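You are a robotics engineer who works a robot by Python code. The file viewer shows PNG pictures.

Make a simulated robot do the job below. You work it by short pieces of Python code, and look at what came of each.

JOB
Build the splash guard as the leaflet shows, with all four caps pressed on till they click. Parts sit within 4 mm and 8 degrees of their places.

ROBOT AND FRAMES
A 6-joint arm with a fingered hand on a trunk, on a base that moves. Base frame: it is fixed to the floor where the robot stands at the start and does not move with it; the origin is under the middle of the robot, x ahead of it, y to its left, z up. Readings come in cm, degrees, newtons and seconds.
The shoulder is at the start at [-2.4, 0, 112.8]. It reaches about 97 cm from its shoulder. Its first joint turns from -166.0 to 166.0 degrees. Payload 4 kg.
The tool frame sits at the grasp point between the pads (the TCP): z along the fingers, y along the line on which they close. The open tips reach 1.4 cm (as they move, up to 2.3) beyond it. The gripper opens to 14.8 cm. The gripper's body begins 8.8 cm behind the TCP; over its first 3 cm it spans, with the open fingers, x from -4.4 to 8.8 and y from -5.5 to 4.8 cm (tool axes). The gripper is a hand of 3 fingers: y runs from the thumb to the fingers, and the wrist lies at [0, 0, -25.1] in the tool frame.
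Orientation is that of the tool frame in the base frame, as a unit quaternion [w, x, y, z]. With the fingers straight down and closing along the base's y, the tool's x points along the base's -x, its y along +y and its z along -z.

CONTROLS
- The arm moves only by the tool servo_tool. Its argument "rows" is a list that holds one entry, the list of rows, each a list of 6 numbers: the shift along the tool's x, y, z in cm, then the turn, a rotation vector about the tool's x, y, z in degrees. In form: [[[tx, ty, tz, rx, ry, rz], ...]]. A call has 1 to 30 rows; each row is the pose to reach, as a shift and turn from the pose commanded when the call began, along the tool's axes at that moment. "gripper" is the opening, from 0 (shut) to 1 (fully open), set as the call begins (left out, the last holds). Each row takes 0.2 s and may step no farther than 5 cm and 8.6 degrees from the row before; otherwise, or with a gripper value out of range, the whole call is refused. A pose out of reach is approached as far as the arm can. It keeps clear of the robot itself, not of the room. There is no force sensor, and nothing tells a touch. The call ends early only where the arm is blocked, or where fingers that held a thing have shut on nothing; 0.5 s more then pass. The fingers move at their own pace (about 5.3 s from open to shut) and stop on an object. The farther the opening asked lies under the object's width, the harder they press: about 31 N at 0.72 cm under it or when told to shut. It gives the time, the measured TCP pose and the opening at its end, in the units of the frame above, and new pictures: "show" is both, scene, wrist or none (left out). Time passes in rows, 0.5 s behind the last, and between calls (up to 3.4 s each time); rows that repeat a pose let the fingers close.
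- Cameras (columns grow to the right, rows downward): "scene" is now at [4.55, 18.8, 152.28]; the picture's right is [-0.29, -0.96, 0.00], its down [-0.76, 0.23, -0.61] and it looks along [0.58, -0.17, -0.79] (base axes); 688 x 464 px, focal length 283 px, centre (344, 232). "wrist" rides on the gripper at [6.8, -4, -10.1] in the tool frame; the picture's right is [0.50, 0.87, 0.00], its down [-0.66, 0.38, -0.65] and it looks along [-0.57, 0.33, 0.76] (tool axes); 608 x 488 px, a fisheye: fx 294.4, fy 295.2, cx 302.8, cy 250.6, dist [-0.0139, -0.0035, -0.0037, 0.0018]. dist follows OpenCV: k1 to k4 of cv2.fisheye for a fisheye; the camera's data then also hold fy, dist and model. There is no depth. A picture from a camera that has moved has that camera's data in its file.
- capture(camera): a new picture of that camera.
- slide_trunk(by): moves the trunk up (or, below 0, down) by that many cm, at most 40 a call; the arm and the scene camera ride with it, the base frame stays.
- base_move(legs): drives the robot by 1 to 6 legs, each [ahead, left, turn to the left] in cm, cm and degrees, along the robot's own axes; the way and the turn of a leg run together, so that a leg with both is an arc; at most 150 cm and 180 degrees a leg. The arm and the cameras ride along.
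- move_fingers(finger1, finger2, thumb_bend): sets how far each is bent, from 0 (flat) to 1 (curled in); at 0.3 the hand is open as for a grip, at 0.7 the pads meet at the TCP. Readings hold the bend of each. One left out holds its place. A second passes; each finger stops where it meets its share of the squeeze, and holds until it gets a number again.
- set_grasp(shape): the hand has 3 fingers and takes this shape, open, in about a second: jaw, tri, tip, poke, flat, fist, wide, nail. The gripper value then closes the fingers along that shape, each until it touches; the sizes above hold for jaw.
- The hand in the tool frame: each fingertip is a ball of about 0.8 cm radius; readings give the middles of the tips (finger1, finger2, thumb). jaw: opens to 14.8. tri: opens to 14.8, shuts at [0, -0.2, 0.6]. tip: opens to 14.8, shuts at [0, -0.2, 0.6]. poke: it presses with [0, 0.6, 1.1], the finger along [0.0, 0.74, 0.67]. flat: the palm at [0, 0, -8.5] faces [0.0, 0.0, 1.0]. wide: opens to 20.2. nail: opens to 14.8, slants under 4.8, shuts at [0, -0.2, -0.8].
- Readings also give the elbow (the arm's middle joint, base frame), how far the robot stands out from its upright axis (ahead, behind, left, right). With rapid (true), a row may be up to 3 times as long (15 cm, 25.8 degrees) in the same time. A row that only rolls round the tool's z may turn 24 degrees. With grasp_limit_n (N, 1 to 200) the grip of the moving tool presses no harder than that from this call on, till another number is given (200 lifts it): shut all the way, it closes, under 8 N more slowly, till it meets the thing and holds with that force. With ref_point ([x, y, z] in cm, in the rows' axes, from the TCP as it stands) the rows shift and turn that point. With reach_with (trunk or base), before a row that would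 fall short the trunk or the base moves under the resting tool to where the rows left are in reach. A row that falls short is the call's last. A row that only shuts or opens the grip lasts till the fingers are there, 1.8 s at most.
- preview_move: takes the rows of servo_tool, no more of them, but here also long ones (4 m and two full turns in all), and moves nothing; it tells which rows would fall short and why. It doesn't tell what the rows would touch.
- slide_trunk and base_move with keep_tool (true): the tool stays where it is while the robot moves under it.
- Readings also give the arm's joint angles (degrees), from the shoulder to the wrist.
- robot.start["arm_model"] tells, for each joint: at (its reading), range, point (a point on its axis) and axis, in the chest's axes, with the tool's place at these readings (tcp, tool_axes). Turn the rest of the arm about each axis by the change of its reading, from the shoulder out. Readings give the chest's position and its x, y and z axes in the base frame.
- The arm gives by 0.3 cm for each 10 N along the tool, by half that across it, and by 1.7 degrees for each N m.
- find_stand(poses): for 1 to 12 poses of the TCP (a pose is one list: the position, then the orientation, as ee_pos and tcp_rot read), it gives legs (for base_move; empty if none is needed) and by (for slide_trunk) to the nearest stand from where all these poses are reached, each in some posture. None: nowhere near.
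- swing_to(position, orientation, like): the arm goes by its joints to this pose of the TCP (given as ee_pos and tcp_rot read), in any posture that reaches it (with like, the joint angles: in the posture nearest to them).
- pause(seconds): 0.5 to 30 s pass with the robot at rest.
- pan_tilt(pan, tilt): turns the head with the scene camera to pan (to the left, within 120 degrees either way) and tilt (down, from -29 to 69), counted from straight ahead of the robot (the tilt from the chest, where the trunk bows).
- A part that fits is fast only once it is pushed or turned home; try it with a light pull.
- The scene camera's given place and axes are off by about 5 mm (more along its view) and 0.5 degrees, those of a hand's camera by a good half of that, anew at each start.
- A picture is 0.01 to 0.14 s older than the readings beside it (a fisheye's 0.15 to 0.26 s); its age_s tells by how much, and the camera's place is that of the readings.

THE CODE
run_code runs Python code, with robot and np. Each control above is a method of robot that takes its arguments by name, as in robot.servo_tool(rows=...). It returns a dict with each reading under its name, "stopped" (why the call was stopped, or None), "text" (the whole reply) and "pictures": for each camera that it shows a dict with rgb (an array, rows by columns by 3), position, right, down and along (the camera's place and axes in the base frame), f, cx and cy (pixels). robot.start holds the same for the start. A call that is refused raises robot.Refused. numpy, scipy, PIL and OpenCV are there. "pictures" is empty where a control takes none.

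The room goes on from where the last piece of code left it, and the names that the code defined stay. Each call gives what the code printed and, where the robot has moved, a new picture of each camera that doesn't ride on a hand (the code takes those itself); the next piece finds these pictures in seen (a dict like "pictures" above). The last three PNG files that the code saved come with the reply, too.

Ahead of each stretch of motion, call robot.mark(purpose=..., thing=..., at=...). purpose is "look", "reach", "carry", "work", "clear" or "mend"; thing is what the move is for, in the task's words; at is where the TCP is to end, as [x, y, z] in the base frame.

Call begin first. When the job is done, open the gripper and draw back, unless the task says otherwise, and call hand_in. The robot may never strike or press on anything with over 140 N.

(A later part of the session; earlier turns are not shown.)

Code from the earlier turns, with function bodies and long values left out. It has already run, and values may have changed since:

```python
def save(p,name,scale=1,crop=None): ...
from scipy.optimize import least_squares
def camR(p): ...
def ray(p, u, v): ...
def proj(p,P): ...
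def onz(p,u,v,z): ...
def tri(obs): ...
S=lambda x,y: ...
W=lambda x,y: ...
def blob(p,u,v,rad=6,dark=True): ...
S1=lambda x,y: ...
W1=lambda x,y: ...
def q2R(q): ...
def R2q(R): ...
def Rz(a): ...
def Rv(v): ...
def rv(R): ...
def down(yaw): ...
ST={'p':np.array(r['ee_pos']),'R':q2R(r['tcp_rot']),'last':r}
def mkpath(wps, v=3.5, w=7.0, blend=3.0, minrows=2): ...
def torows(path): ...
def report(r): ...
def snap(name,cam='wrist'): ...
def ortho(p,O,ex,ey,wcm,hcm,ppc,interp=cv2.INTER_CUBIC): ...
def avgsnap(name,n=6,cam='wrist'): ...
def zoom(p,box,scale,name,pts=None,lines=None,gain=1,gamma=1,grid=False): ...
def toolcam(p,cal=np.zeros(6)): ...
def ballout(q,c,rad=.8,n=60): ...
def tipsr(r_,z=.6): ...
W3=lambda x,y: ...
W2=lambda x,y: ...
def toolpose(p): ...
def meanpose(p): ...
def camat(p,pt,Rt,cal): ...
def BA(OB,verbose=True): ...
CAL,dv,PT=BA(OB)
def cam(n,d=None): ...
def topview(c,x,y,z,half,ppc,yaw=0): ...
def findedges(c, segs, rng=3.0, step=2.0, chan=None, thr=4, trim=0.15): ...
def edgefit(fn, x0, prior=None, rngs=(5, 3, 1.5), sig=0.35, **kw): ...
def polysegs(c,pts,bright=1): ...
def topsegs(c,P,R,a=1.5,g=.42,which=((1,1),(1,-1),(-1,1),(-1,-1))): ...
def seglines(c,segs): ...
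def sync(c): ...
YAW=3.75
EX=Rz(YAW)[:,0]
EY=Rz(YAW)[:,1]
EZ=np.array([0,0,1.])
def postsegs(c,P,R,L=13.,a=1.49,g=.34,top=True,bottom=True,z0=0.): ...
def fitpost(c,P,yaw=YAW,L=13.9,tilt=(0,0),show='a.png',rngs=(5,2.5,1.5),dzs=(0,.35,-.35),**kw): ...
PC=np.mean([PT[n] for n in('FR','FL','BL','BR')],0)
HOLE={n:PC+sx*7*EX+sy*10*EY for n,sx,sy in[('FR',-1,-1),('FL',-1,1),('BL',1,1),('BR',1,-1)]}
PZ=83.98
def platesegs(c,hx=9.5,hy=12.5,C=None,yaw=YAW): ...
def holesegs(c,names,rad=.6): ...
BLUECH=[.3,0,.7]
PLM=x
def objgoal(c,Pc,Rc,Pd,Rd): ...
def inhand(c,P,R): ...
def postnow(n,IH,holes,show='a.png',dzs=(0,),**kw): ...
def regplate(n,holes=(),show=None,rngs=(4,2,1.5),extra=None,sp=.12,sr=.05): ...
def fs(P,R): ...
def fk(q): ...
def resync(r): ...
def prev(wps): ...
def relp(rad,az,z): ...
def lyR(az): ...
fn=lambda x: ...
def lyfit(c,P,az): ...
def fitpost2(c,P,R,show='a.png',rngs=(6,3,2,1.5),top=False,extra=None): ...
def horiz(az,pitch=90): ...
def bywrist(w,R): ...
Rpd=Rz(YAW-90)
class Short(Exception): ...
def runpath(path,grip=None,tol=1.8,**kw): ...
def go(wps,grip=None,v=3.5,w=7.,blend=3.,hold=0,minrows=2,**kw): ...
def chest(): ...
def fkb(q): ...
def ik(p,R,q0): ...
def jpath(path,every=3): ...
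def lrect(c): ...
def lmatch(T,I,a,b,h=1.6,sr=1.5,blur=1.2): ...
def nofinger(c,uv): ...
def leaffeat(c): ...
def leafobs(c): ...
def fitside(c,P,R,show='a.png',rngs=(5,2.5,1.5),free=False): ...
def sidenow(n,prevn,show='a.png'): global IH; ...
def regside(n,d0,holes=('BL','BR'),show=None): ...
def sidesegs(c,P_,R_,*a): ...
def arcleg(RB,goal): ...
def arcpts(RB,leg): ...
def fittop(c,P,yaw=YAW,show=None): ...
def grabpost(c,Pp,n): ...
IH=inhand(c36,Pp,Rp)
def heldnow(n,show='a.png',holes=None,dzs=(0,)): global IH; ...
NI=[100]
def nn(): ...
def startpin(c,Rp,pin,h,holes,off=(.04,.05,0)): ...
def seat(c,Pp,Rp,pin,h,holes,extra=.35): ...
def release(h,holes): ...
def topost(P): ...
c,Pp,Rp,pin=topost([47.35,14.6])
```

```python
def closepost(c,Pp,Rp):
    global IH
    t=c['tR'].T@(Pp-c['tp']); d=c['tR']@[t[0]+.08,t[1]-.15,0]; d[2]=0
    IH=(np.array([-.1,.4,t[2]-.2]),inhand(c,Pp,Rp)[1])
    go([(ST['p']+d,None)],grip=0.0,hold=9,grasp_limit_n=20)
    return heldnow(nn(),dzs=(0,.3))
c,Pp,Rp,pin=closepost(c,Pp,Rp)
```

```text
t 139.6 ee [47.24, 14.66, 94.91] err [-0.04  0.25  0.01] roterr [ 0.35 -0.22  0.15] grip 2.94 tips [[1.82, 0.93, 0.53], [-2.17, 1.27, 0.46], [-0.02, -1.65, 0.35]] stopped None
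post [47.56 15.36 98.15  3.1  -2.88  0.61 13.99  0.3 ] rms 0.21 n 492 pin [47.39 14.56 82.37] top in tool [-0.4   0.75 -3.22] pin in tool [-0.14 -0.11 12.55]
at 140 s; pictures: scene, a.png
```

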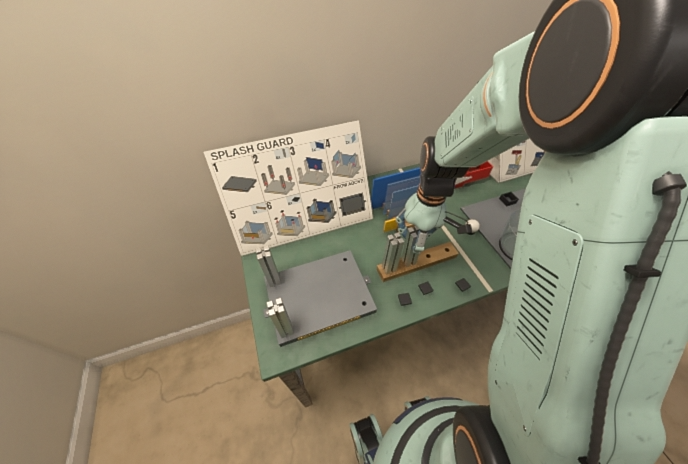

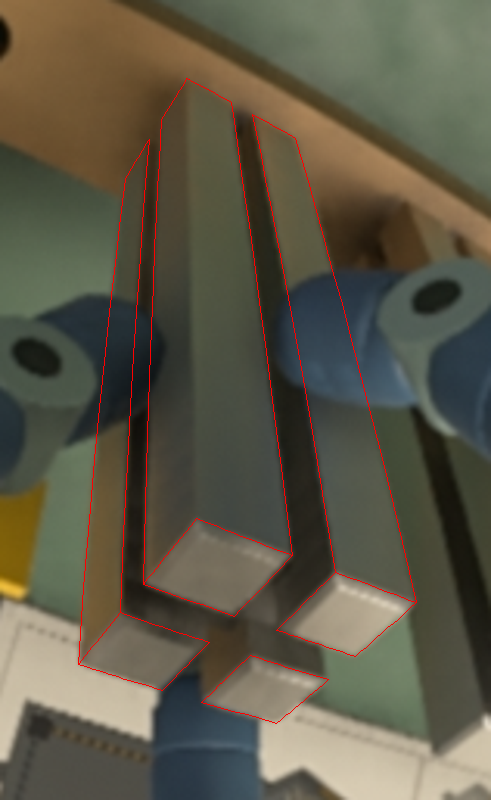

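```python
robot.mark(purpose='carry',thing='third post to the back right hole',at=[53.2,31.2,94.8])
g=objgoal(c,pin,Rp,pin+[0,0,3.2],Rz(YAW))
r=go([g],v=.9)
assert r['fingertips'][2][1]<-1.25
p0=ST['p'].copy(); T=p0+(HOLE['BR']+[0,0,1.4]-(pin+[0,0,3.2]))
r=go([(p0+[0,0,2.6],None),(p0+5.8*EX+[0,0,2.6],None),(np.r_[T[:2],p0[2]+2.6]-3*EY,None),(T,None)],v=2.6,blend=1.6)
c,Pp,Rp,pin=heldnow(nn(),holes=['FR']); print(pin-HOLE['BR']); n='w%d'%NI[0]
zoom(c,(0,0,608,400),2,'b.png',lines=seglines(c,holesegs(c,HOLE,.57))+[proj(c,np.linspace(s[0],s[1],60)) for s in platesegs(c)])
```

```text
t 141.1 ee [47.25, 13.88, 98.02] err [ 0.1   0.12 -0.06] roterr [-0.12  0.11 -0.15] grip 2.91 tips [[1.82, 0.93, 0.53], [-2.2, 1.32, 0.54], [-0.02, -1.57, 0.36]] stopped None
t 144.0 ee [52.79, 30.67, 98.17] err [-0.22  0.08 -0.02] roterr [ 0.11  0.01 -0.04] grip 2.87 tips [[1.82, 0.93, 0.53], [-2.2, 1.32, 0.54], [-0.02, -1.57, 0.36]] stopped None
reg [ 0.19 -0.17 -0.01 -0.1   0.12  0.07] rms 0.18 n 157 tcp [53.05 30.52 98.19]
post [ 53.43  31.15 101.45   3.92   0.36   0.79  14.02   0.29] rms 0.21 n 480 pin [53.21 31.25 85.65] top in tool [-0.46  0.76 -3.22] pin in tool [-0.09  0.08 12.56]
[-0.05 -0.13  1.37]
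at 144 s; pictures: scene, a.png, b.png
```

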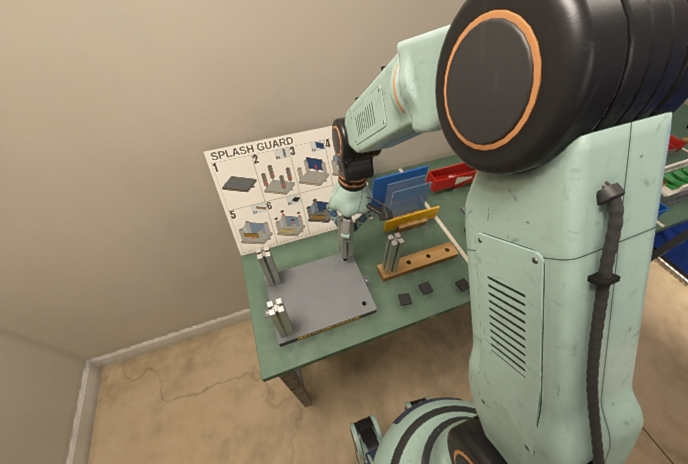

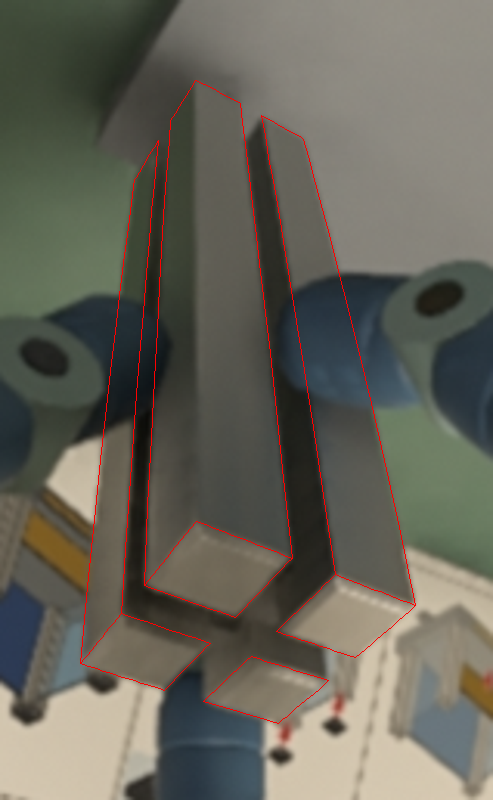

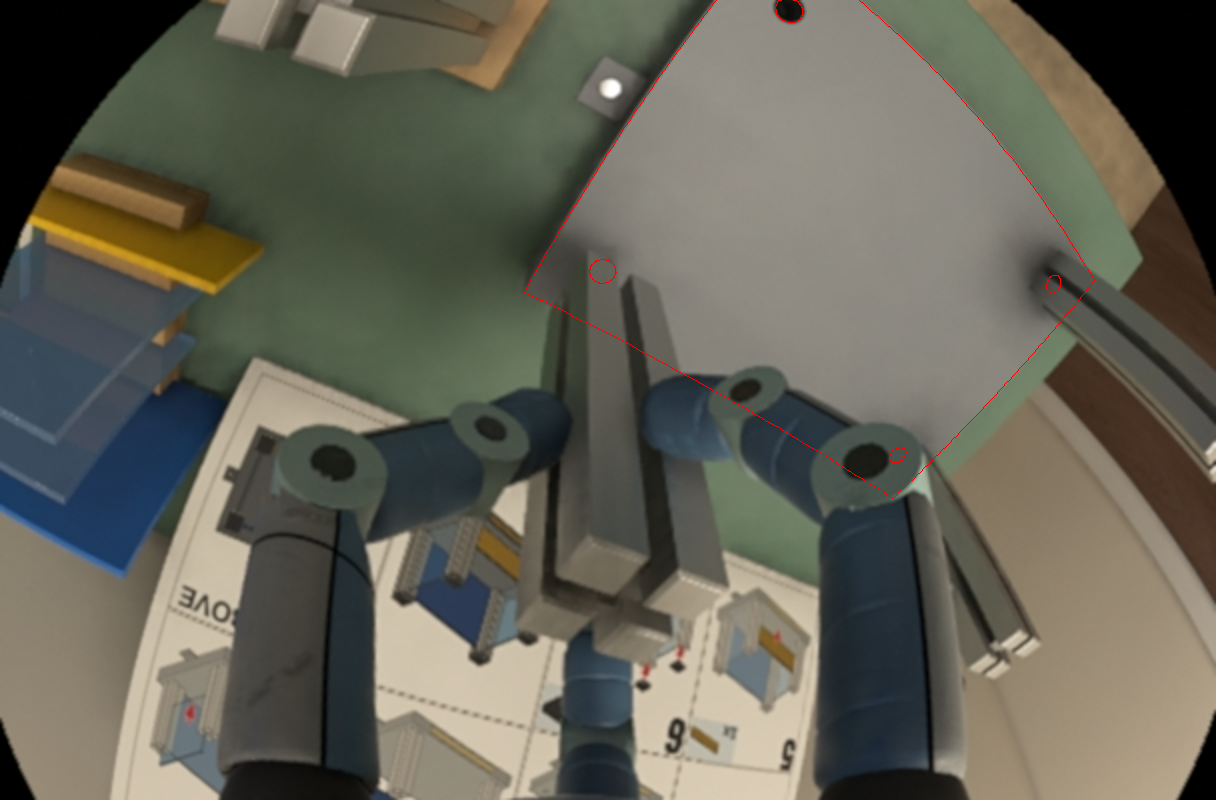

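```python
def startpin(c,Rp,pin,h,holes,off=(.03,.03,0)):
    T=HOLE[h]+off
    go([objgoal(c,pin,Rp,T+[0,0,.5],Rz(YAW))],v=.6,w=1.2)
    c,P,Rp,pin=heldnow(nn(),None,holes); print('  ->',pin-T)
    for i in range(2):
        e=T-pin
        if np.hypot(*e[:2])<.2: break
        go([(ST['p']+[.85*e[0],.85*e[1],min(0,e[2]+.45)],None)],v=.3)
        c,P,Rp,pin=heldnow(nn(),None,holes); print('  ->',pin-T)
    e=T-pin; a=ST['p']+[.85*e[0],.85*e[1],0]; R_=ST['R']
    runpath([(a+[0,0,-.05],R_),(a+[0,0,e[2]*.7],R_),(a+[0,0,e[2]-.15],R_),(a+[0,0,e[2]-.45],R_)])
    c,P,Rp,pin=heldnow(nn(),'a.png',holes); print('  ->',pin-T)
    return c,P,Rp,pin
c,Pp,Rp,pin=startpin(c,Rp,pin,'BR',['FR'])
if pin[2]-PZ<-.25: c,Pp,Rp,pin=seat(c,Pp,Rp,pin,'BR',['FR'])
```

```text
t 145.1 ee [52.83, 30.93, 97.52] err [-0.08  0.1   0.2 ] roterr [0.27 0.11 0.  ] grip 2.86 tips [[1.82, 0.93, 0.53], [-2.2, 1.32, 0.54], [-0.02, -1.57, 0.36]] stopped None
reg [ 0.04 -0.13 -0.01  0.   -0.03  0.08] rms 0.18 n 154 tcp [52.94 30.8  97.48]
post [ 53.28  31.43 100.74   3.88   0.27  -0.03  14.01   0.3 ] rms 0.21 n 491 pin [53.29 31.5  84.95] top in tool [-0.47  0.75 -3.23] pin in tool [-0.07  0.1  12.56]
  -> [0.01 0.09 0.66]
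t 146.4 ee [52.83, 30.86, 96.31] err [-0.07  0.11  0.1 ] roterr [0.27 0.1  0.12] grip 2.88 tips [[1.82, 0.93, 0.53], [-2.2, 1.32, 0.54], [0.0, -1.57, 0.39]] stopped None
reg [ 0.15 -0.11  0.05 -0.25  0.01  0.1 ] rms 0.15 n 148 tcp [53.   30.74 96.42]
post [53.34 31.38 99.68  4.13  0.02  0.04 14.    0.29] rms 0.19 n 493 pin [53.32 31.39 83.88] top in tool [-0.47  0.75 -3.22] pin in tool [-0.07  0.08 12.56]
  -> [ 0.04 -0.02 -0.4 ]
t 148.3 ee [52.85, 30.93, 94.71] err [0.   0.14 0.55] roterr [ 0.42 -0.07 -0.08] grip 2.98 tips [[1.9, 0.95, 0.4], [-2.16, 1.29, 0.41], [0.0, -1.57, 0.39]] stopped None
reg [ 0.07 -0.15 -0.08 -0.13 -0.02  0.12] rms 0.16 n 154 tcp [52.9  30.76 94.69]
post [53.23 31.4  98.08  3.45 -0.06 -0.26 14.06  0.29] rms 0.20 n 501 pin [53.3  31.39 82.28] top in tool [-0.47  0.78 -3.35] pin in tool [-0.09  0.02 12.43]
  -> [-0.03  0.02 14.1 ]
at 148 s; pictures: scene, a.png
```

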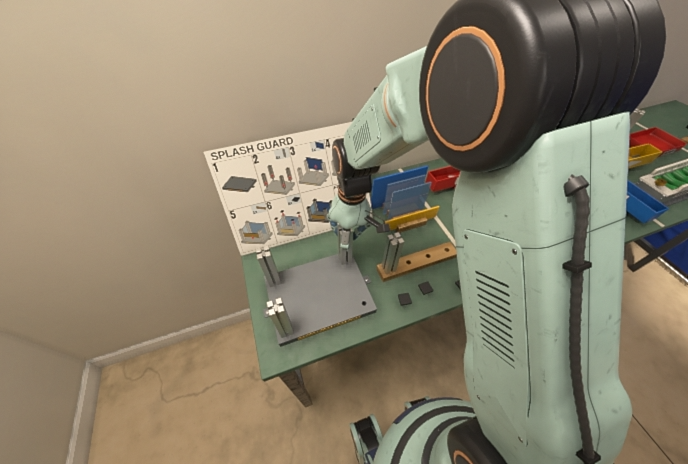

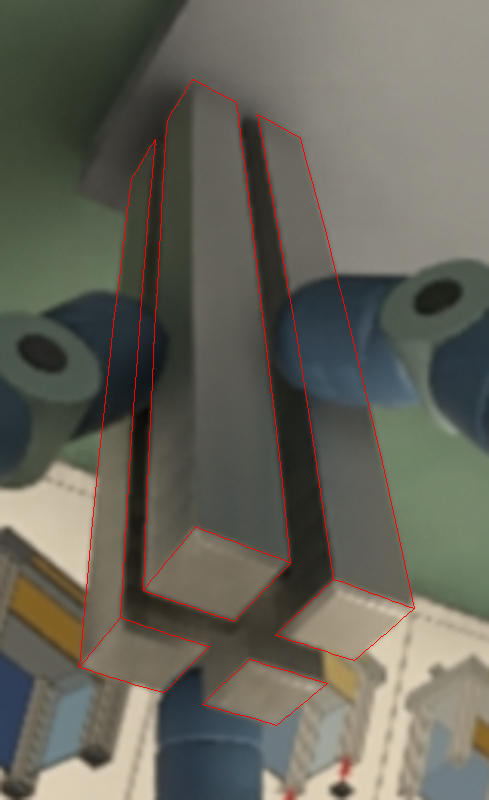

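```python
c,Pp,Rp,pin=release('BR',['FR']); nBR='w%d'%NI[0]
c,Pp,Rp,pin=topost([46.93,20.8])
```

```text
t 149.6 ee [52.86, 30.92, 94.21] err [0.01 0.13 0.05] roterr [ 0.3   0.16 -0.08] grip 6.52 tips [[3.52, 2.02, 0.56], [-3.52, 2.0, 0.61], [-0.05, -4.06, 0.59]] stopped None
reg [ 0.06 -0.23 -0.06 -0.07 -0.08  0.12] rms 0.15 n 187 tcp [52.89 30.75 94.2 ]
post [53.22 31.4  98.08  3.46 -0.09 -0.25 14.03  0.29] rms 0.18 n 585 pin [53.29 31.37 82.28] top in tool [-0.47  0.8  -3.84] pin in tool [-0.12  0.05 11.94]
t 152.2 ee [46.81, 20.89, 94.93] err [-0.13  0.24  0.03] roterr [0.34 0.24 0.15] grip 6.51 tips [[3.52, 2.02, 0.56], [-3.52, 2.0, 0.61], [-0.05, -4.06, 0.59]] stopped None
post [46.7  20.95 97.61  3.73 -0.05 -0.22 14.04  0.3 ] rms 0.21 n 512 pin [46.76 20.94 81.81] top in tool [ 0.11  0.12 -2.72] pin in tool [-0.01 -0.   13.08]
at 152 s; pictures: scene, a.png
```

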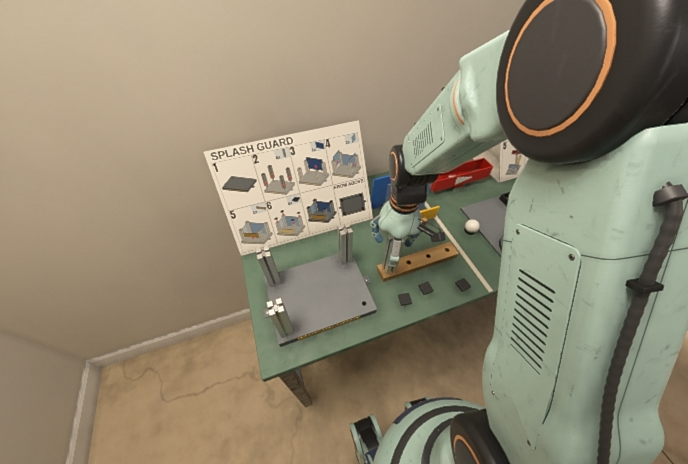

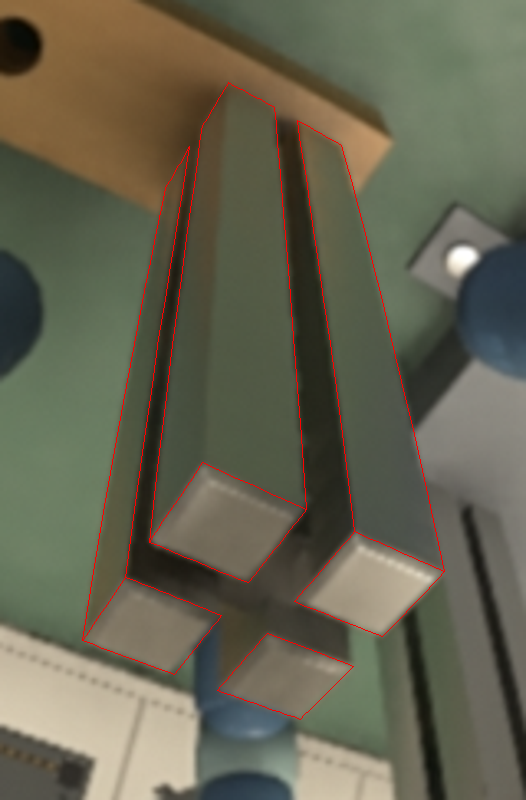

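```python
c,Pp,Rp,pin=closepost(c,Pp,Rp)
assert ST['last']['fingertips'][2][1]<-1.35
robot.mark(purpose='carry',thing='fourth post to the front right hole',at=[39.2,30.2,94.8])
g=objgoal(c,pin,Rp,pin+[0,0,3.6],Rz(YAW))
r=go([g],v=.9)
assert r['fingertips'][2][1]<-1.25
p0=ST['p'].copy(); T=p0+(HOLE['FR']+[-.1,.15,1.2]-(pin+[0,0,3.6]))
r=go([(p0+[0,0,1.2],None),(np.r_[T[:2],p0[2]+1.2],None),(T,None)],v=2.2,blend=1)
c,Pp,Rp,pin=heldnow(nn(),holes=[]); print(pin-HOLE['FR']); n='w%d'%NI[0]
zoom(c,(0,0,608,400),2,'b.png',lines=seglines(c,holesegs(c,HOLE,.57))+[proj(c,np.linspace(s[0],s[1],60)) for s in platesegs(c)])
```

```text
t 154.5 ee [46.74, 20.71, 94.86] err [-0.01  0.1  -0.04] roterr [0.34 0.24 0.15] grip 2.88 tips [[2.04, 0.95, 0.59], [-2.02, 0.95, 0.48], [0.01, -1.7, 0.46]] stopped None
post [46.86 21.12 98.22  3.79 -1.72 -0.16 14.03  0.3 ] rms 0.18 n 493 pin [46.9  20.64 82.43] top in tool [-0.14  0.48 -3.21] pin in tool [-0.21 -0.1  12.58]
t 156.2 ee [46.73, 20.4, 98.38] err [-0.05  0.18 -0.12] roterr [0.23 0.02 0.19] grip 2.76 tips [[1.97, 1.02, 0.54], [-1.95, 0.97, 0.48], [0.01, -1.61, 0.42]] stopped None
t 158.5 ee [39.15, 30.27, 98.17] err [0.08 0.07 0.22] roterr [ 0.12 -0.1   0.19] grip 2.77 tips [[1.97, 1.02, 0.54], [-1.95, 0.97, 0.48], [0.01, -1.61, 0.42]] stopped None
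reg [ 0.02 -0.15  0.07  0.17  0.11 -0.02] rms 0.27 n 140 tcp [39.13 30.11 98.11]
post [ 39.24  30.68 101.31   3.77  -1.08  -0.29  14.03   0.3 ] rms 0.20 n 490 pin [39.32 30.39 85.52] top in tool [-0.14  0.68 -3.18] pin in tool [-0.23 -0.17 12.6 ]
[ 0.04 -0.08  1.23]
at 158 s; pictures: scene, a.png, b.png
```

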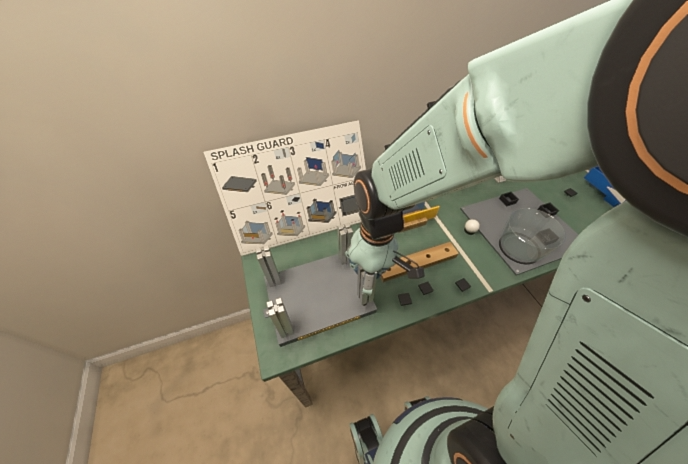

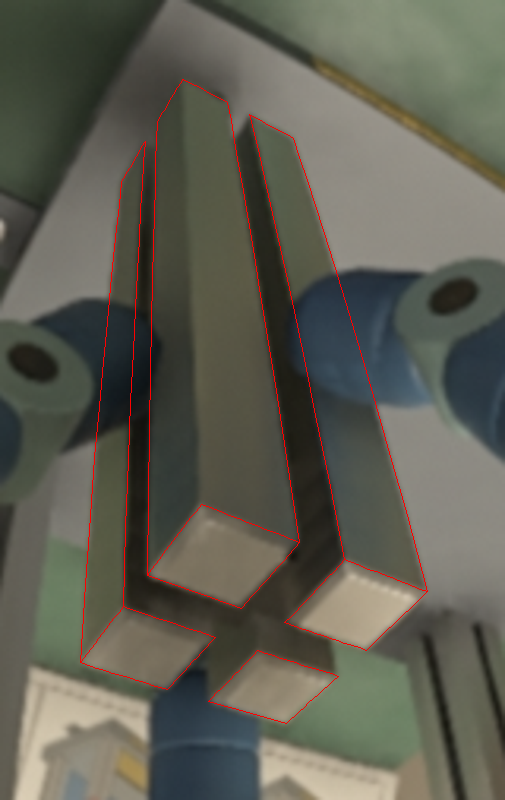

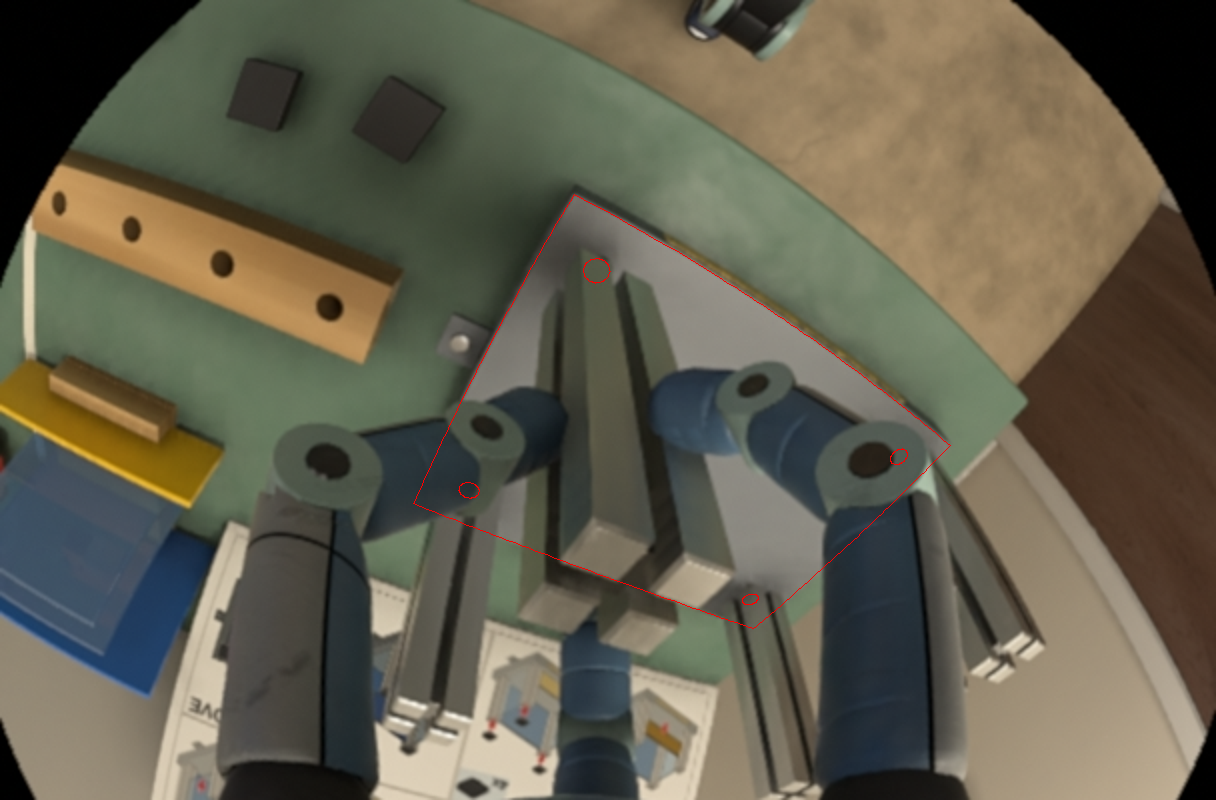

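```python
nFR0=n
c,Pp,Rp,pin=startpin(c,Rp,pin,'FR',[])
if pin[2]-PZ<-.25: c,Pp,Rp,pin=seat(c,Pp,Rp,pin,'FR',[])
```

```text
t 159.5 ee [39.12, 30.12, 97.36] err [-0.    0.05  0.15] roterr [ 0.17 -0.13  0.2 ] grip 2.75 tips [[1.98, 1.12, 0.43], [-1.95, 0.97, 0.48], [0.01, -1.61, 0.42]] stopped None
reg [-0.06 -0.31  0.72  0.23  0.12  0.18] rms 0.19 n 130 tcp [39.05 29.84 98.04]
post [ 39.16  30.32 101.25   4.     0.65  -0.01  14.02   0.3 ] rms 0.20 n 492 pin [39.17 30.5  85.45] top in tool [-0.14  0.65 -3.18] pin in tool [-0.22 -0.06 12.61]
  -> [-0.14  0.01  1.17]
t 160.8 ee [39.41, 30.12, 96.22] err [0.16 0.05 0.63] roterr [ 0.29 -0.24  0.2 ] grip 2.82 tips [[1.88, 0.72, 0.35], [-1.93, 0.74, 0.36], [0.04, -1.19, 0.1]] stopped None
reg [-0.05 -0.05 -0.04 -0.   -0.02  0.04] rms 0.20 n 127 tcp [39.36 30.02 96.18]
post [ 38.74  30.04 100.1    1.69   3.42  -3.31  14.05   0.3 ] rms 0.42 n 266 pin [39.65 30.98 84.36] top in tool [ 0.61  0.27 -3.92] pin in tool [-0.35  0.3  11.85]
  -> [0.36 0.5  0.08]
at 161 s; pictures: scene, a.png
```

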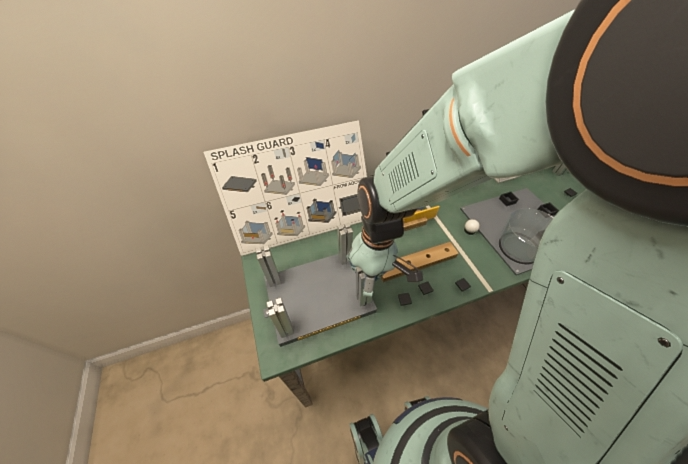

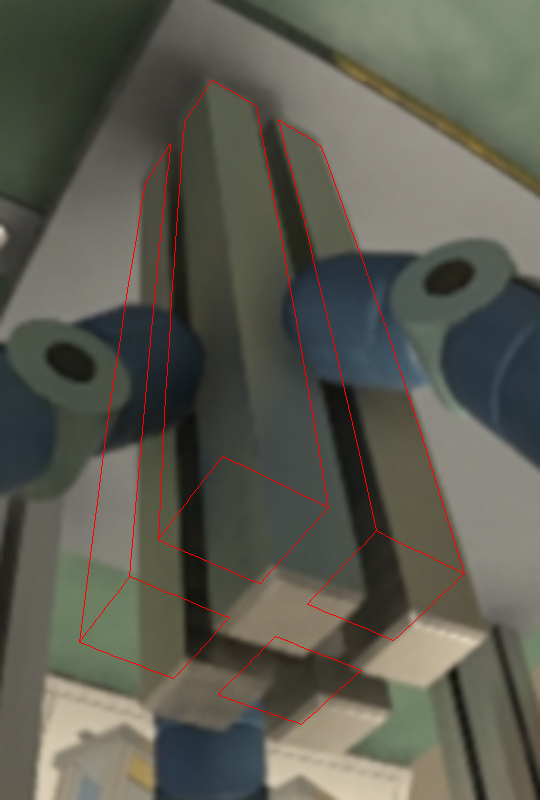

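```python
def regplate(n,holes=(),show=None,rngs=(4,2,1.5),extra=None,sp=.15,sr=.15,plate=True):
    sp=.15;sr=.15;rngs=(4,2,1.5)
    P,U=leafobs(cam(n,np.zeros(6)))
    def pr(x):
        a=x/[sp,sp,sp,sr,sr,sr]
        if len(P)==0: return a
        d=(proj(cam(n,x),P)-U).ravel()/.25
        return np.r_[np.sign(d)*2*np.sqrt(np.log1p((d/2)**2)),a]
    def fn(x):
        c=cam(n,x); return [(c,platesegs(c,PLM[0],PLM[1],PC+[PLM[2],PLM[3],0],PLM[4])+holesegs(c,holes,PLM[5]),BLUECH)]+([(c,extra(c))] if extra else [])
    x0=least_squares(pr,np.zeros(6)).x
    if plate: x,sd,rms,E=edgefit(fn,x0,prior=pr,rngs=rngs,trim=.04,step=3)
    else: x=x0;rms=0
    dv[n]=x; c=cam(n); print('reg',x,'leaf',len(P),'rms %.2f'%rms,'tcp',c['tp'])
    if show: zoom(c,(0,0,608,400),2,show,lines=seglines(c,holesegs(c,HOLE,.57))+[proj(c,np.linspace(s[0],s[1],60)) for s in platesegs(c)])
    return c
print(NI)
for k in(2,1,0): c=regplate('w%d'%(NI[0]-k))
for dy in (1.1,1.4):
    Pp,Rp,_=fitpost(c,c['tp']+c['tR']@[-.14,dy,-3.9],L=14,tilt=(-2,0)); pin=Pp-16.1*Rp[:,2]; print(pin-HOLE['FR'])
```

```text
[119]
reg [ 0.   -0.13  0.06  0.1   0.02 -0.03] leaf 2 rms 0.27 tcp [39.11 30.13 98.11]
reg [ 0.05 -0.15 -0.07 -0.08 -0.01  0.1 ] leaf 2 rms 0.22 tcp [39.16 30.01 97.26]
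reg [-0.04 -0.06 -0.05  0.03  0.02  0.06] leaf 2 rms 0.21 tcp [39.37 30.01 96.18]
post [ 39.45  31.15 100.14   3.74  -1.78  -0.13  14.05   0.29] rms 0.20 n 521 pin [39.48 30.66 84.35] top in tool [-0.16  1.35 -3.9 ] pin in tool [-0.16 -0.   11.84]
[0.2  0.19 0.07]
post [ 39.45  31.15 100.14   3.73  -1.78  -0.13  14.05   0.29] rms 0.20 n 520 pin [39.48 30.66 84.35] top in tool [-0.16  1.35 -3.9 ] pin in tool [-0.16 -0.   11.84]
[0.2  0.19 0.07]
at 161 s; pictures: a.png
```

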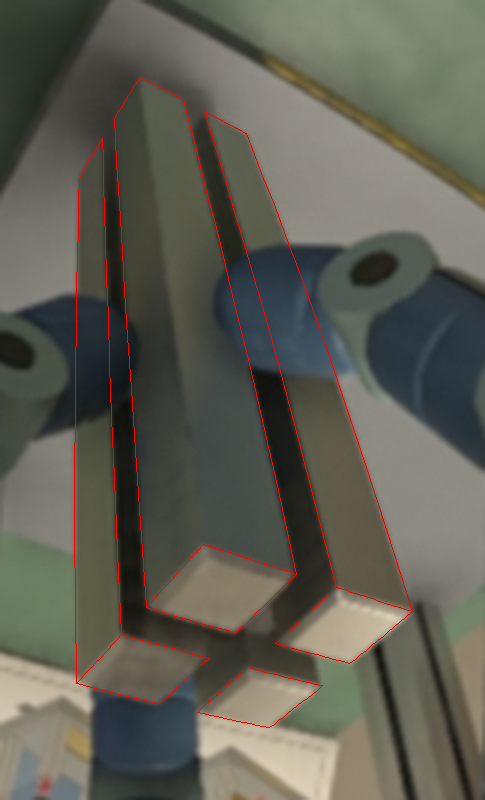

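```python
IH=inhand(c,Pp,Rp)
robot.mark(purpose='mend',thing='fourth post: realign the pin over the front right hole',at=[39.2,29.5,94.2])
r=go([(ST['p']+[0,0,1.0],None)],v=.5)
c,Pp,Rp,pin=heldnow(nn(),holes=[],dzs=(0,-.2)); print(pin-HOLE['FR'])
```

```text
t 161.9 ee [39.31, 30.27, 96.76] err [0.06 0.2  0.17] roterr [ 0.18 -0.24  0.2 ] grip 2.78 tips [[1.88, 0.72, 0.35], [-1.93, 0.74, 0.36], [0.04, -1.19, 0.1]] stopped None
reg [-0.1  -0.11 -0.28 -0.06 -0.04  0.05] leaf 2 rms 0.25 tcp [39.23 30.09 96.51]
post [ 39.31  31.24 100.45   3.63  -2.92  -0.16  14.02   0.29] rms 0.19 n 513 pin [39.35 30.44 84.68] top in tool [-0.15  1.35 -3.88] pin in tool [-0.17 -0.26 11.84]
[ 0.07 -0.04  0.39]
at 162 s; pictures: scene, a.png
```

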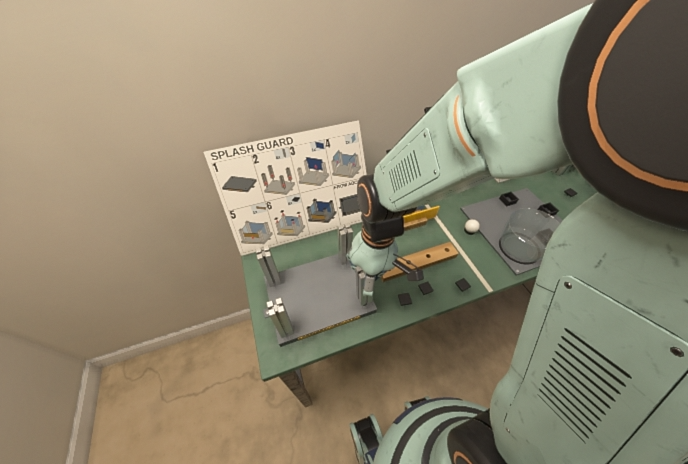

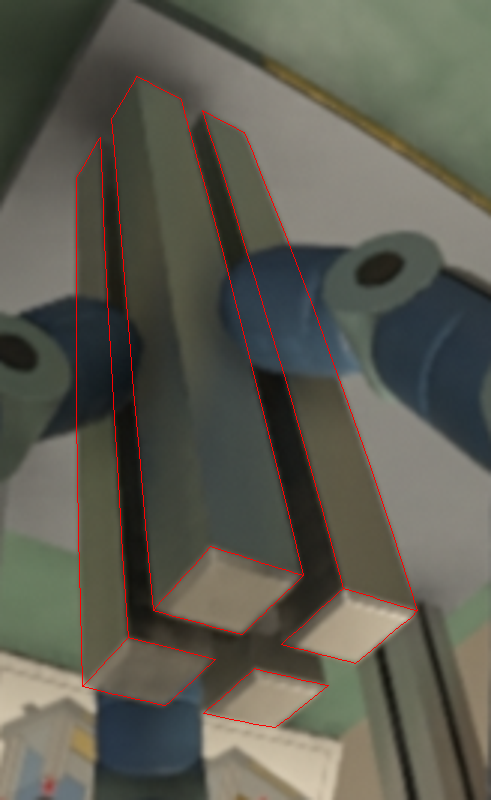

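```python
r=go([(ST['p']+[-.05,.03,-.65],None)],v=.3)
c,Pp,Rp,pin=heldnow(nn(),holes=[],dzs=(0,.2)); print(pin-HOLE['FR'])
```

```text
t 163.2 ee [39.18, 30.16, 95.96] err [-0.02  0.06  0.02] roterr [ 0.17 -0.01  0.21] grip 2.7 tips [[1.98, 0.75, 0.39], [-1.89, 0.81, 0.54], [0.04, -1.19, 0.1]] stopped None
reg [ 0.01 -0.08  0.05  0.05 -0.07  0.1 ] leaf 2 rms 0.20 tcp [39.18 30.05 96.04]
post [39.29 31.21 99.96  3.54 -2.51  0.09 14.07  0.29] rms 0.19 n 515 pin [39.26 30.52 84.18] top in tool [-0.18  1.35 -3.86] pin in tool [-0.13 -0.15 11.87]
[-0.02  0.04 -0.11]
at 163 s; pictures: scene, a.png
```

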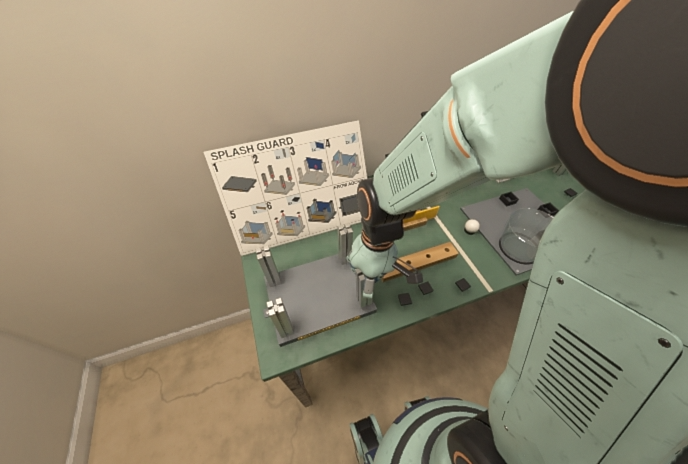

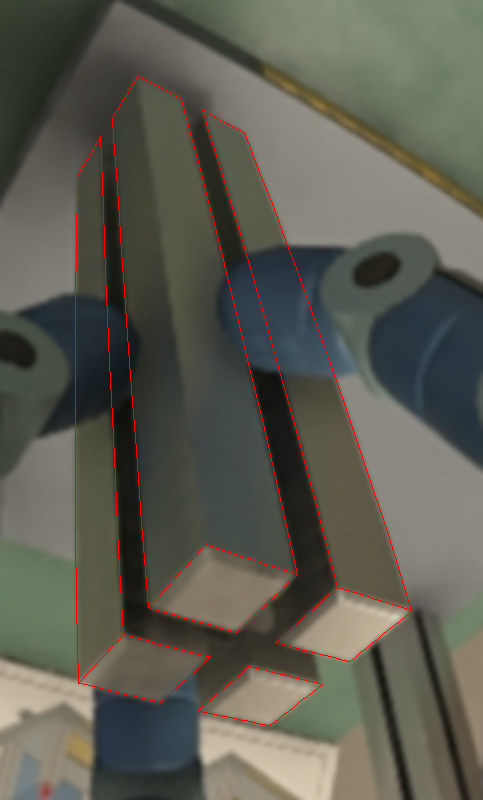

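```python
r=go([objgoal(c,pin,Rp,pin+[0.02,0,-.4],Rz(YAW))],v=.25,w=.8)
c,Pp,Rp,pin=heldnow(nn(),holes=[],dzs=(0,.2)); print(pin-HOLE['FR'])
if pin[2]-PZ<-.33 and IH[0][2]>-3.97: c,Pp,Rp,pin=seat(c,Pp,Rp,pin,'FR',[],extra=.25)
```

```text
t 164.7 ee [39.19, 29.61, 95.57] err [-0.01  0.05  0.06] roterr [-0.15 -0.2  -0.02] grip 2.66 tips [[1.98, 0.75, 0.39], [-1.89, 0.81, 0.54], [0.04, -1.19, 0.1]] stopped None
reg [ 0.12 -0.04 -0.14  0.01 -0.07  0.03] leaf 2 rms 0.23 tcp [39.25 29.52 95.48]
post [39.35 30.49 99.44  3.49  0.04  0.08 14.02  0.29] rms 0.19 n 524 pin [39.33 30.51 83.64] top in tool [-0.19  1.32 -3.85] pin in tool [-0.1  -0.09 11.88]
[ 0.05  0.04 -0.64]
t 166.2 ee [39.08, 29.71, 94.13] err [-0.09  0.14  0.33] roterr [-0.1  -0.26  0.28] grip 2.62 tips [[1.98, 0.75, 0.39], [-1.9, 0.84, 0.44], [0.0, -1.27, 0.27]] stopped None
reg [ 0.09 -0.18 -0.1   0.04 -0.03  0.02] leaf 4 rms 0.26 tcp [39.17 29.52 93.99]
post [39.22 30.49 97.97  3.9   0.05 -0.29 14.09  0.29] rms 0.19 n 521 pin [39.3  30.51 82.17] top in tool [-0.15  1.32 -3.87] pin in tool [-0.16 -0.1  11.86]
  -> [-0.06  0.03 13.98]
at 166 s; pictures: scene, a.png
```

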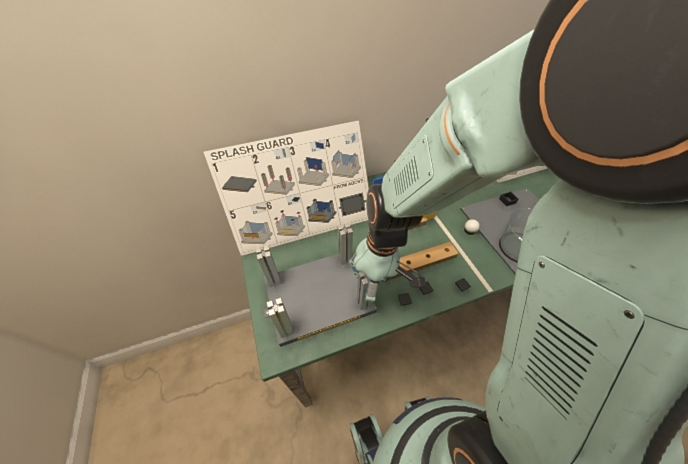

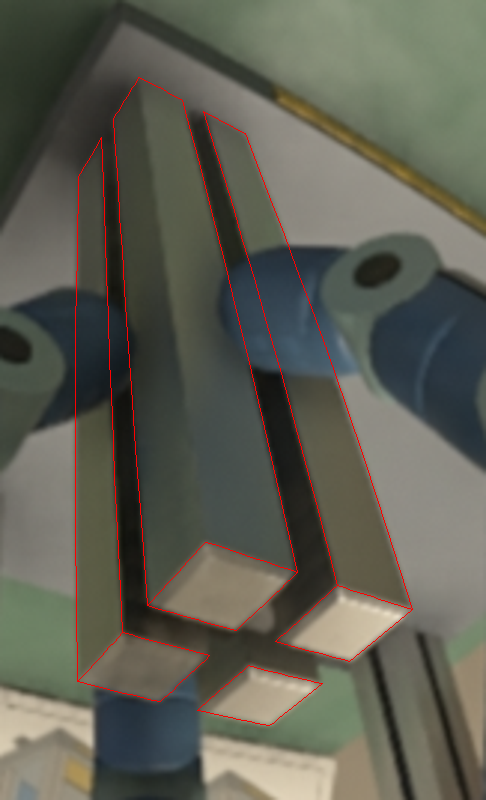

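```python
c,Pp,Rp,pin=release('FR',[]); nFR='w%d'%NI[0]
cF=c; cB=cam(nBR); c30=regplate('w30',['FR']); c2=cam('w2'); c3=cam('w3')
ims=[zoom(cF,(0,170,140,390),4,None,gamma=.75),zoom(cB,(0,60,150,280+40),3.385,None,gamma=.75)]
ims[0].save('a.png');ims[1].save('b.png')
zoom(c30,(130,150,320,340),5,'c.png',gamma=.75)
```

```text
t 167.5 ee [39.13, 29.75, 93.97] err [-0.04  0.18  0.17] roterr [-0.1  -0.26  0.28] grip 6.56 tips [[3.56, 2.07, 0.54], [-3.59, 2.03, 0.67], [-0.04, -3.96, 0.56]] stopped None
reg [-0.01 -0.18 -0.09 -0.02 -0.25  0.01] leaf 2 rms 0.32 tcp [39.14 29.51 93.89]
post [39.15 30.46 98.09  4.02  0.06 -0.6  14.07  0.29] rms 0.16 n 615 pin [39.31 30.47 82.29] top in tool [-0.11  1.31 -4.1 ] pin in tool [-0.16 -0.09 11.64]
reg [ 0.02 -0.17  0.05  0.04  0.04  0.05] leaf 24 rms 0.13 tcp [ 47.61   7.72 108.06]
at 168 s; pictures: scene, a.png, b.png, c.png
```

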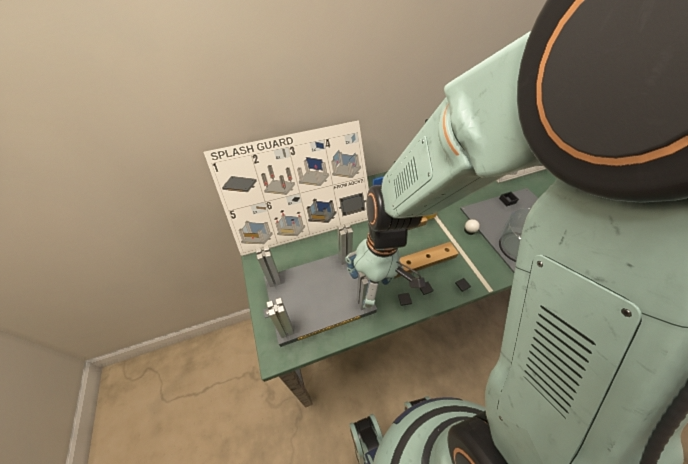

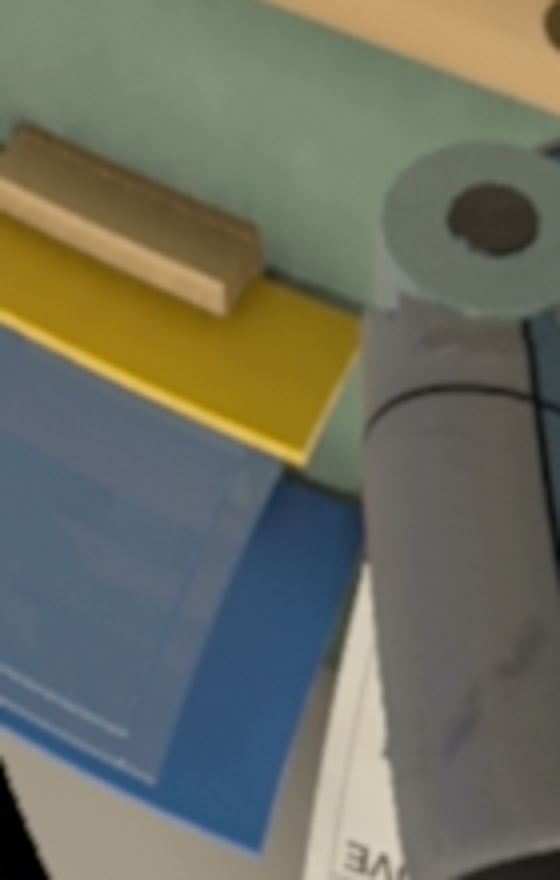

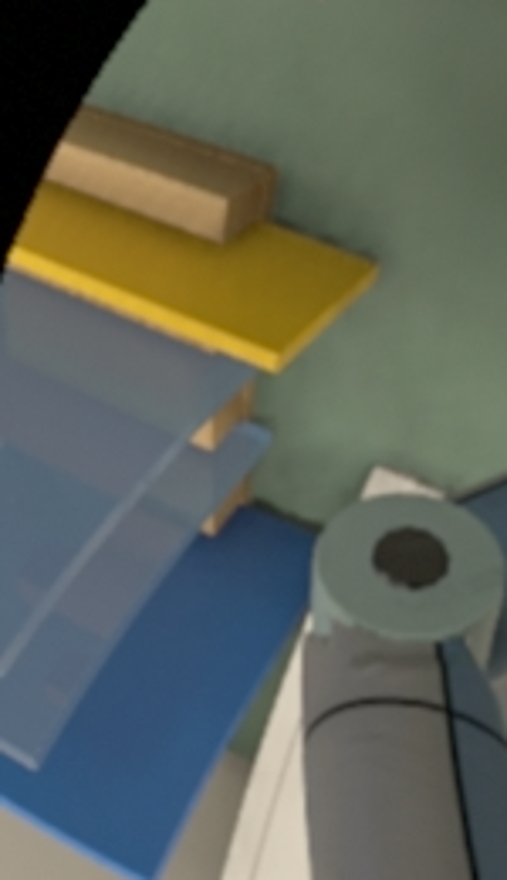

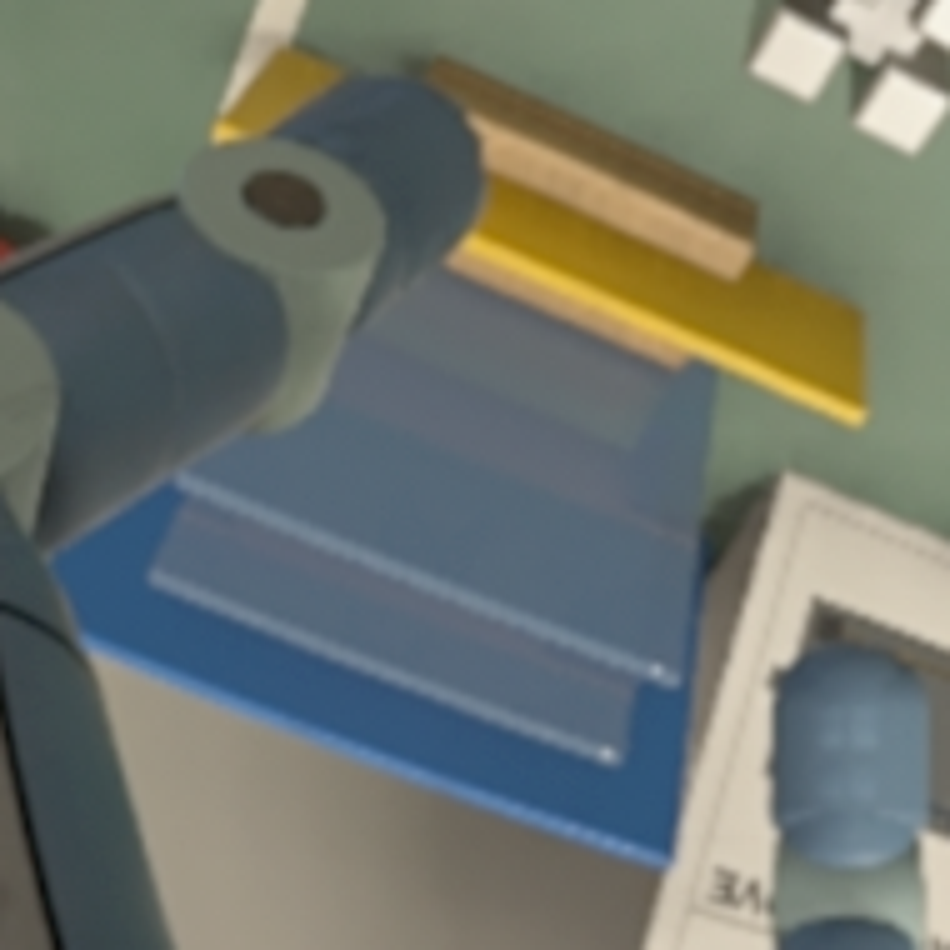

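```python
F=lambda x,y:(cF,x/4,170+y/4); Bq=lambda x,y:(cB,x/3.385,60+y/3.385); C3=lambda x,y:(c30,130+x/5,150+y/5); C2=lambda x,y:(c2,x/2,y/2); C4=lambda x,y:(c3,160+x/4.4,150+y/4.4)
c21=cam('w21'); C5=lambda x,y:(c21,320+x/4,y/4)
c35=cam('w35')
def loc(P): return Rz(-YAW)@(np.array(P)-PC)+[0,0,PZ]
def wor(a,b,z): return PC+a*EX+b*EY+(z-PZ)*EZ
for n,ob in [('blueL',[F(262,853),C2(95,532),C5(582,749)]),('blueR',[C4(20,767),(c35,153/2,707/2),C5(393,582)]),
 ('c2L',[F(155,782),Bq(36,767),C3(618,758),C2(58,481)]),('c2R',[C3(150,576),C4(147,747)]),
 ('c1L',[F(128,736),C3(678,680),C2(49,436),C5(463,651)]),('c1R',[C3(177,480),C4(180,672)]),
 ('yL',[F(304,461),Bq(275,367),C3(864,418),C2(158,338),C4(807,560)]),('yR',[C3(213,131),C4(196,305)]),('yLb',[Bq(377,264),C3(864,317),C4(793,441)]),('blk',[F(226,312),Bq(226,240),C3(738,281),C4(686,428)])]:
    P,e=tri(ob); print(n,P,loc(P),e)
c29=regside('w29',dv['w28'])
P_,R_,pin_,x=fitside(c29,HOLE['FL']+[0,0,14],Rpd,show='a.png')
```

```text
blueL [71.08 17.24 95.21] [ 23.86 -25.27  95.21] [0.1  0.13 0.06]
blueR [67.36 -0.8  96.51] [ 18.97 -43.03  96.51] [1.36 1.01 1.78]
c2L [67.77 14.11 95.32] [ 20.36 -28.19  95.32] [0.14 0.04 0.15 0.1 ]
c2R [68.64  1.69 95.28] [ 20.41 -40.64  95.28] [0.05 0.05]
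c1L [64.4  13.82 95.17] [ 16.98 -28.25  95.17] [0.24 0.12 0.17 0.26]
c1R [65.41  1.48 95.13] [ 17.18 -40.64  95.12] [0.06 0.06]
yL [60.68 16.64 87.29] [ 13.45 -25.19  87.29] [0.09 0.09 0.1  0.07 0.08]
yR [61.22 -1.6  88.28] [ 12.79 -43.44  88.27] [0.04 0.04]
yLb [60.49 16.55 82.37] [ 13.25 -25.27  82.37] [0.02 0.13 0.12]
blk [60.54 12.43 84.21] [ 13.03 -29.38  84.21] [0.07 0.07 0.03 0.03]
leaf 20 [ 0.28  0.34 -0.63 -0.02 -0.02  0.14] joint [ 0.25  0.31 -0.57  0.01  0.07  0.21] sd [0.04 0.04 0.02 0.04 0.04 0.06] tcp [38.1  59.68 94.59]
fit [ 0.06  0.1  -0.18 -2.26 -0.55  4.    0.6   0.01  0.79] rms 0.30 pin in tool [12.8  -2.16  9.24] top in tool [-3.13 -0.67  8.88] 
  pin-hole [ 0.16 -0.25 -2.17] rot [-2.26 -0.55  4.  ]
at 168 s; pictures: a.png
```

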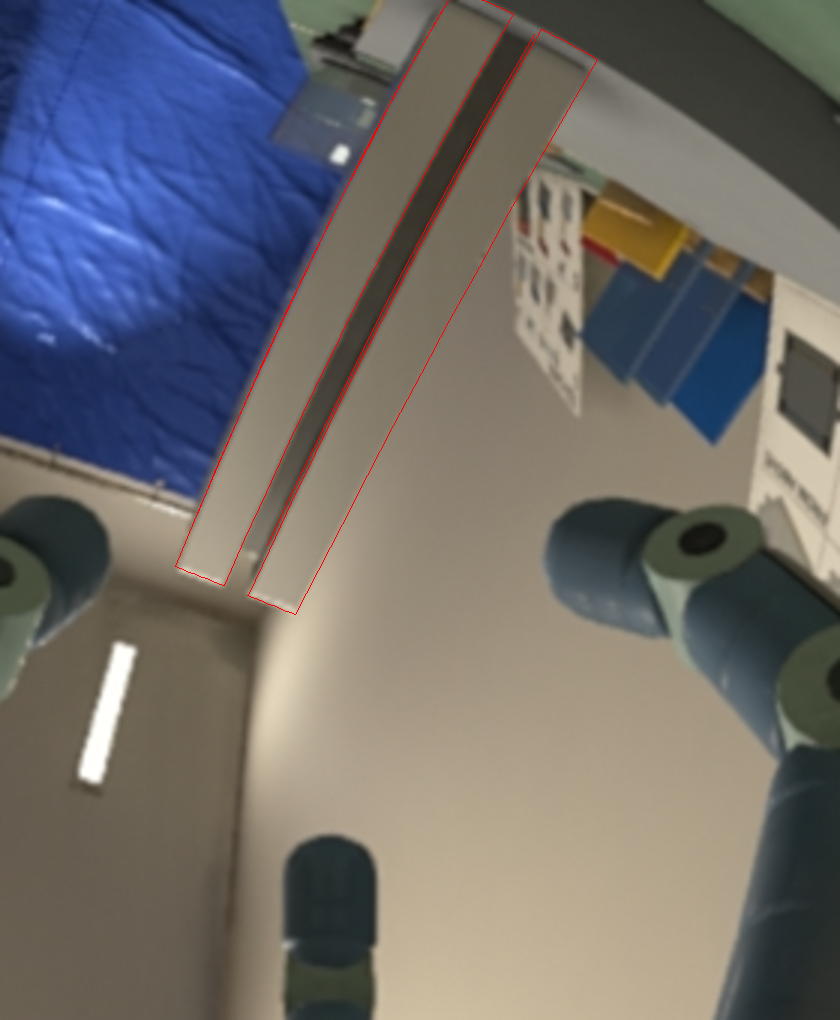

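```python
r=go([(ST['p']+[0,0,9],None)],v=3)
Rb=down(YAW-90); G=wor(23.85+.5,-34.45,98.3)
robot.mark(purpose='reach',thing='blue back panel',at=[G[0],G[1],94.5])
r=robot.base_move(legs=[[5,-2.5,0]]); resync(r); print(r['robot x, y, heading'])
path=mkpath([(G+[0,0,4.5],Rb),(G,None)],3.5,8,4); t=robot.preview_move(rows=[torows(path)])['text']; print(t); assert t.startswith('every')
r=runpath(path,grip=.18); print(r['joint angles'])
n=nn(); avgsnap(n,3); c=cam(n); save(c,'a.png',2)
```

```text
t 169.0 ee [39.19, 29.61, 102.88] err [0.02 0.04 0.08] roterr [-0.1  -0.26  0.28] grip 6.57 tips [[3.56, 2.07, 0.54], [-3.59, 2.03, 0.67], [-0.04, -3.96, 0.56]] stopped None
[12.39, 23.09, 0.5]
every row is in reach
fingertips at the last pose, as now bent (base frame): [[73.8, 11.7, 97.6], [74.3, 4.5, 97.6], [68.1, 7.8, 97.6]]
t 173.5 ee [72.32, 7.95, 98.17] err [ 0.16 -0.17 -0.13] roterr [-0.17  0.16 -0.19] grip 2.67 tips [[1.83, 0.96, 0.56], [-1.81, 1.01, 0.65], [-0.04, -2.11, 0.61]] stopped None
[14.1, 42.5, 0.0, 65.0, 1.8, 65.5, -18.2]
at 173 s; pictures: scene, a.png
```

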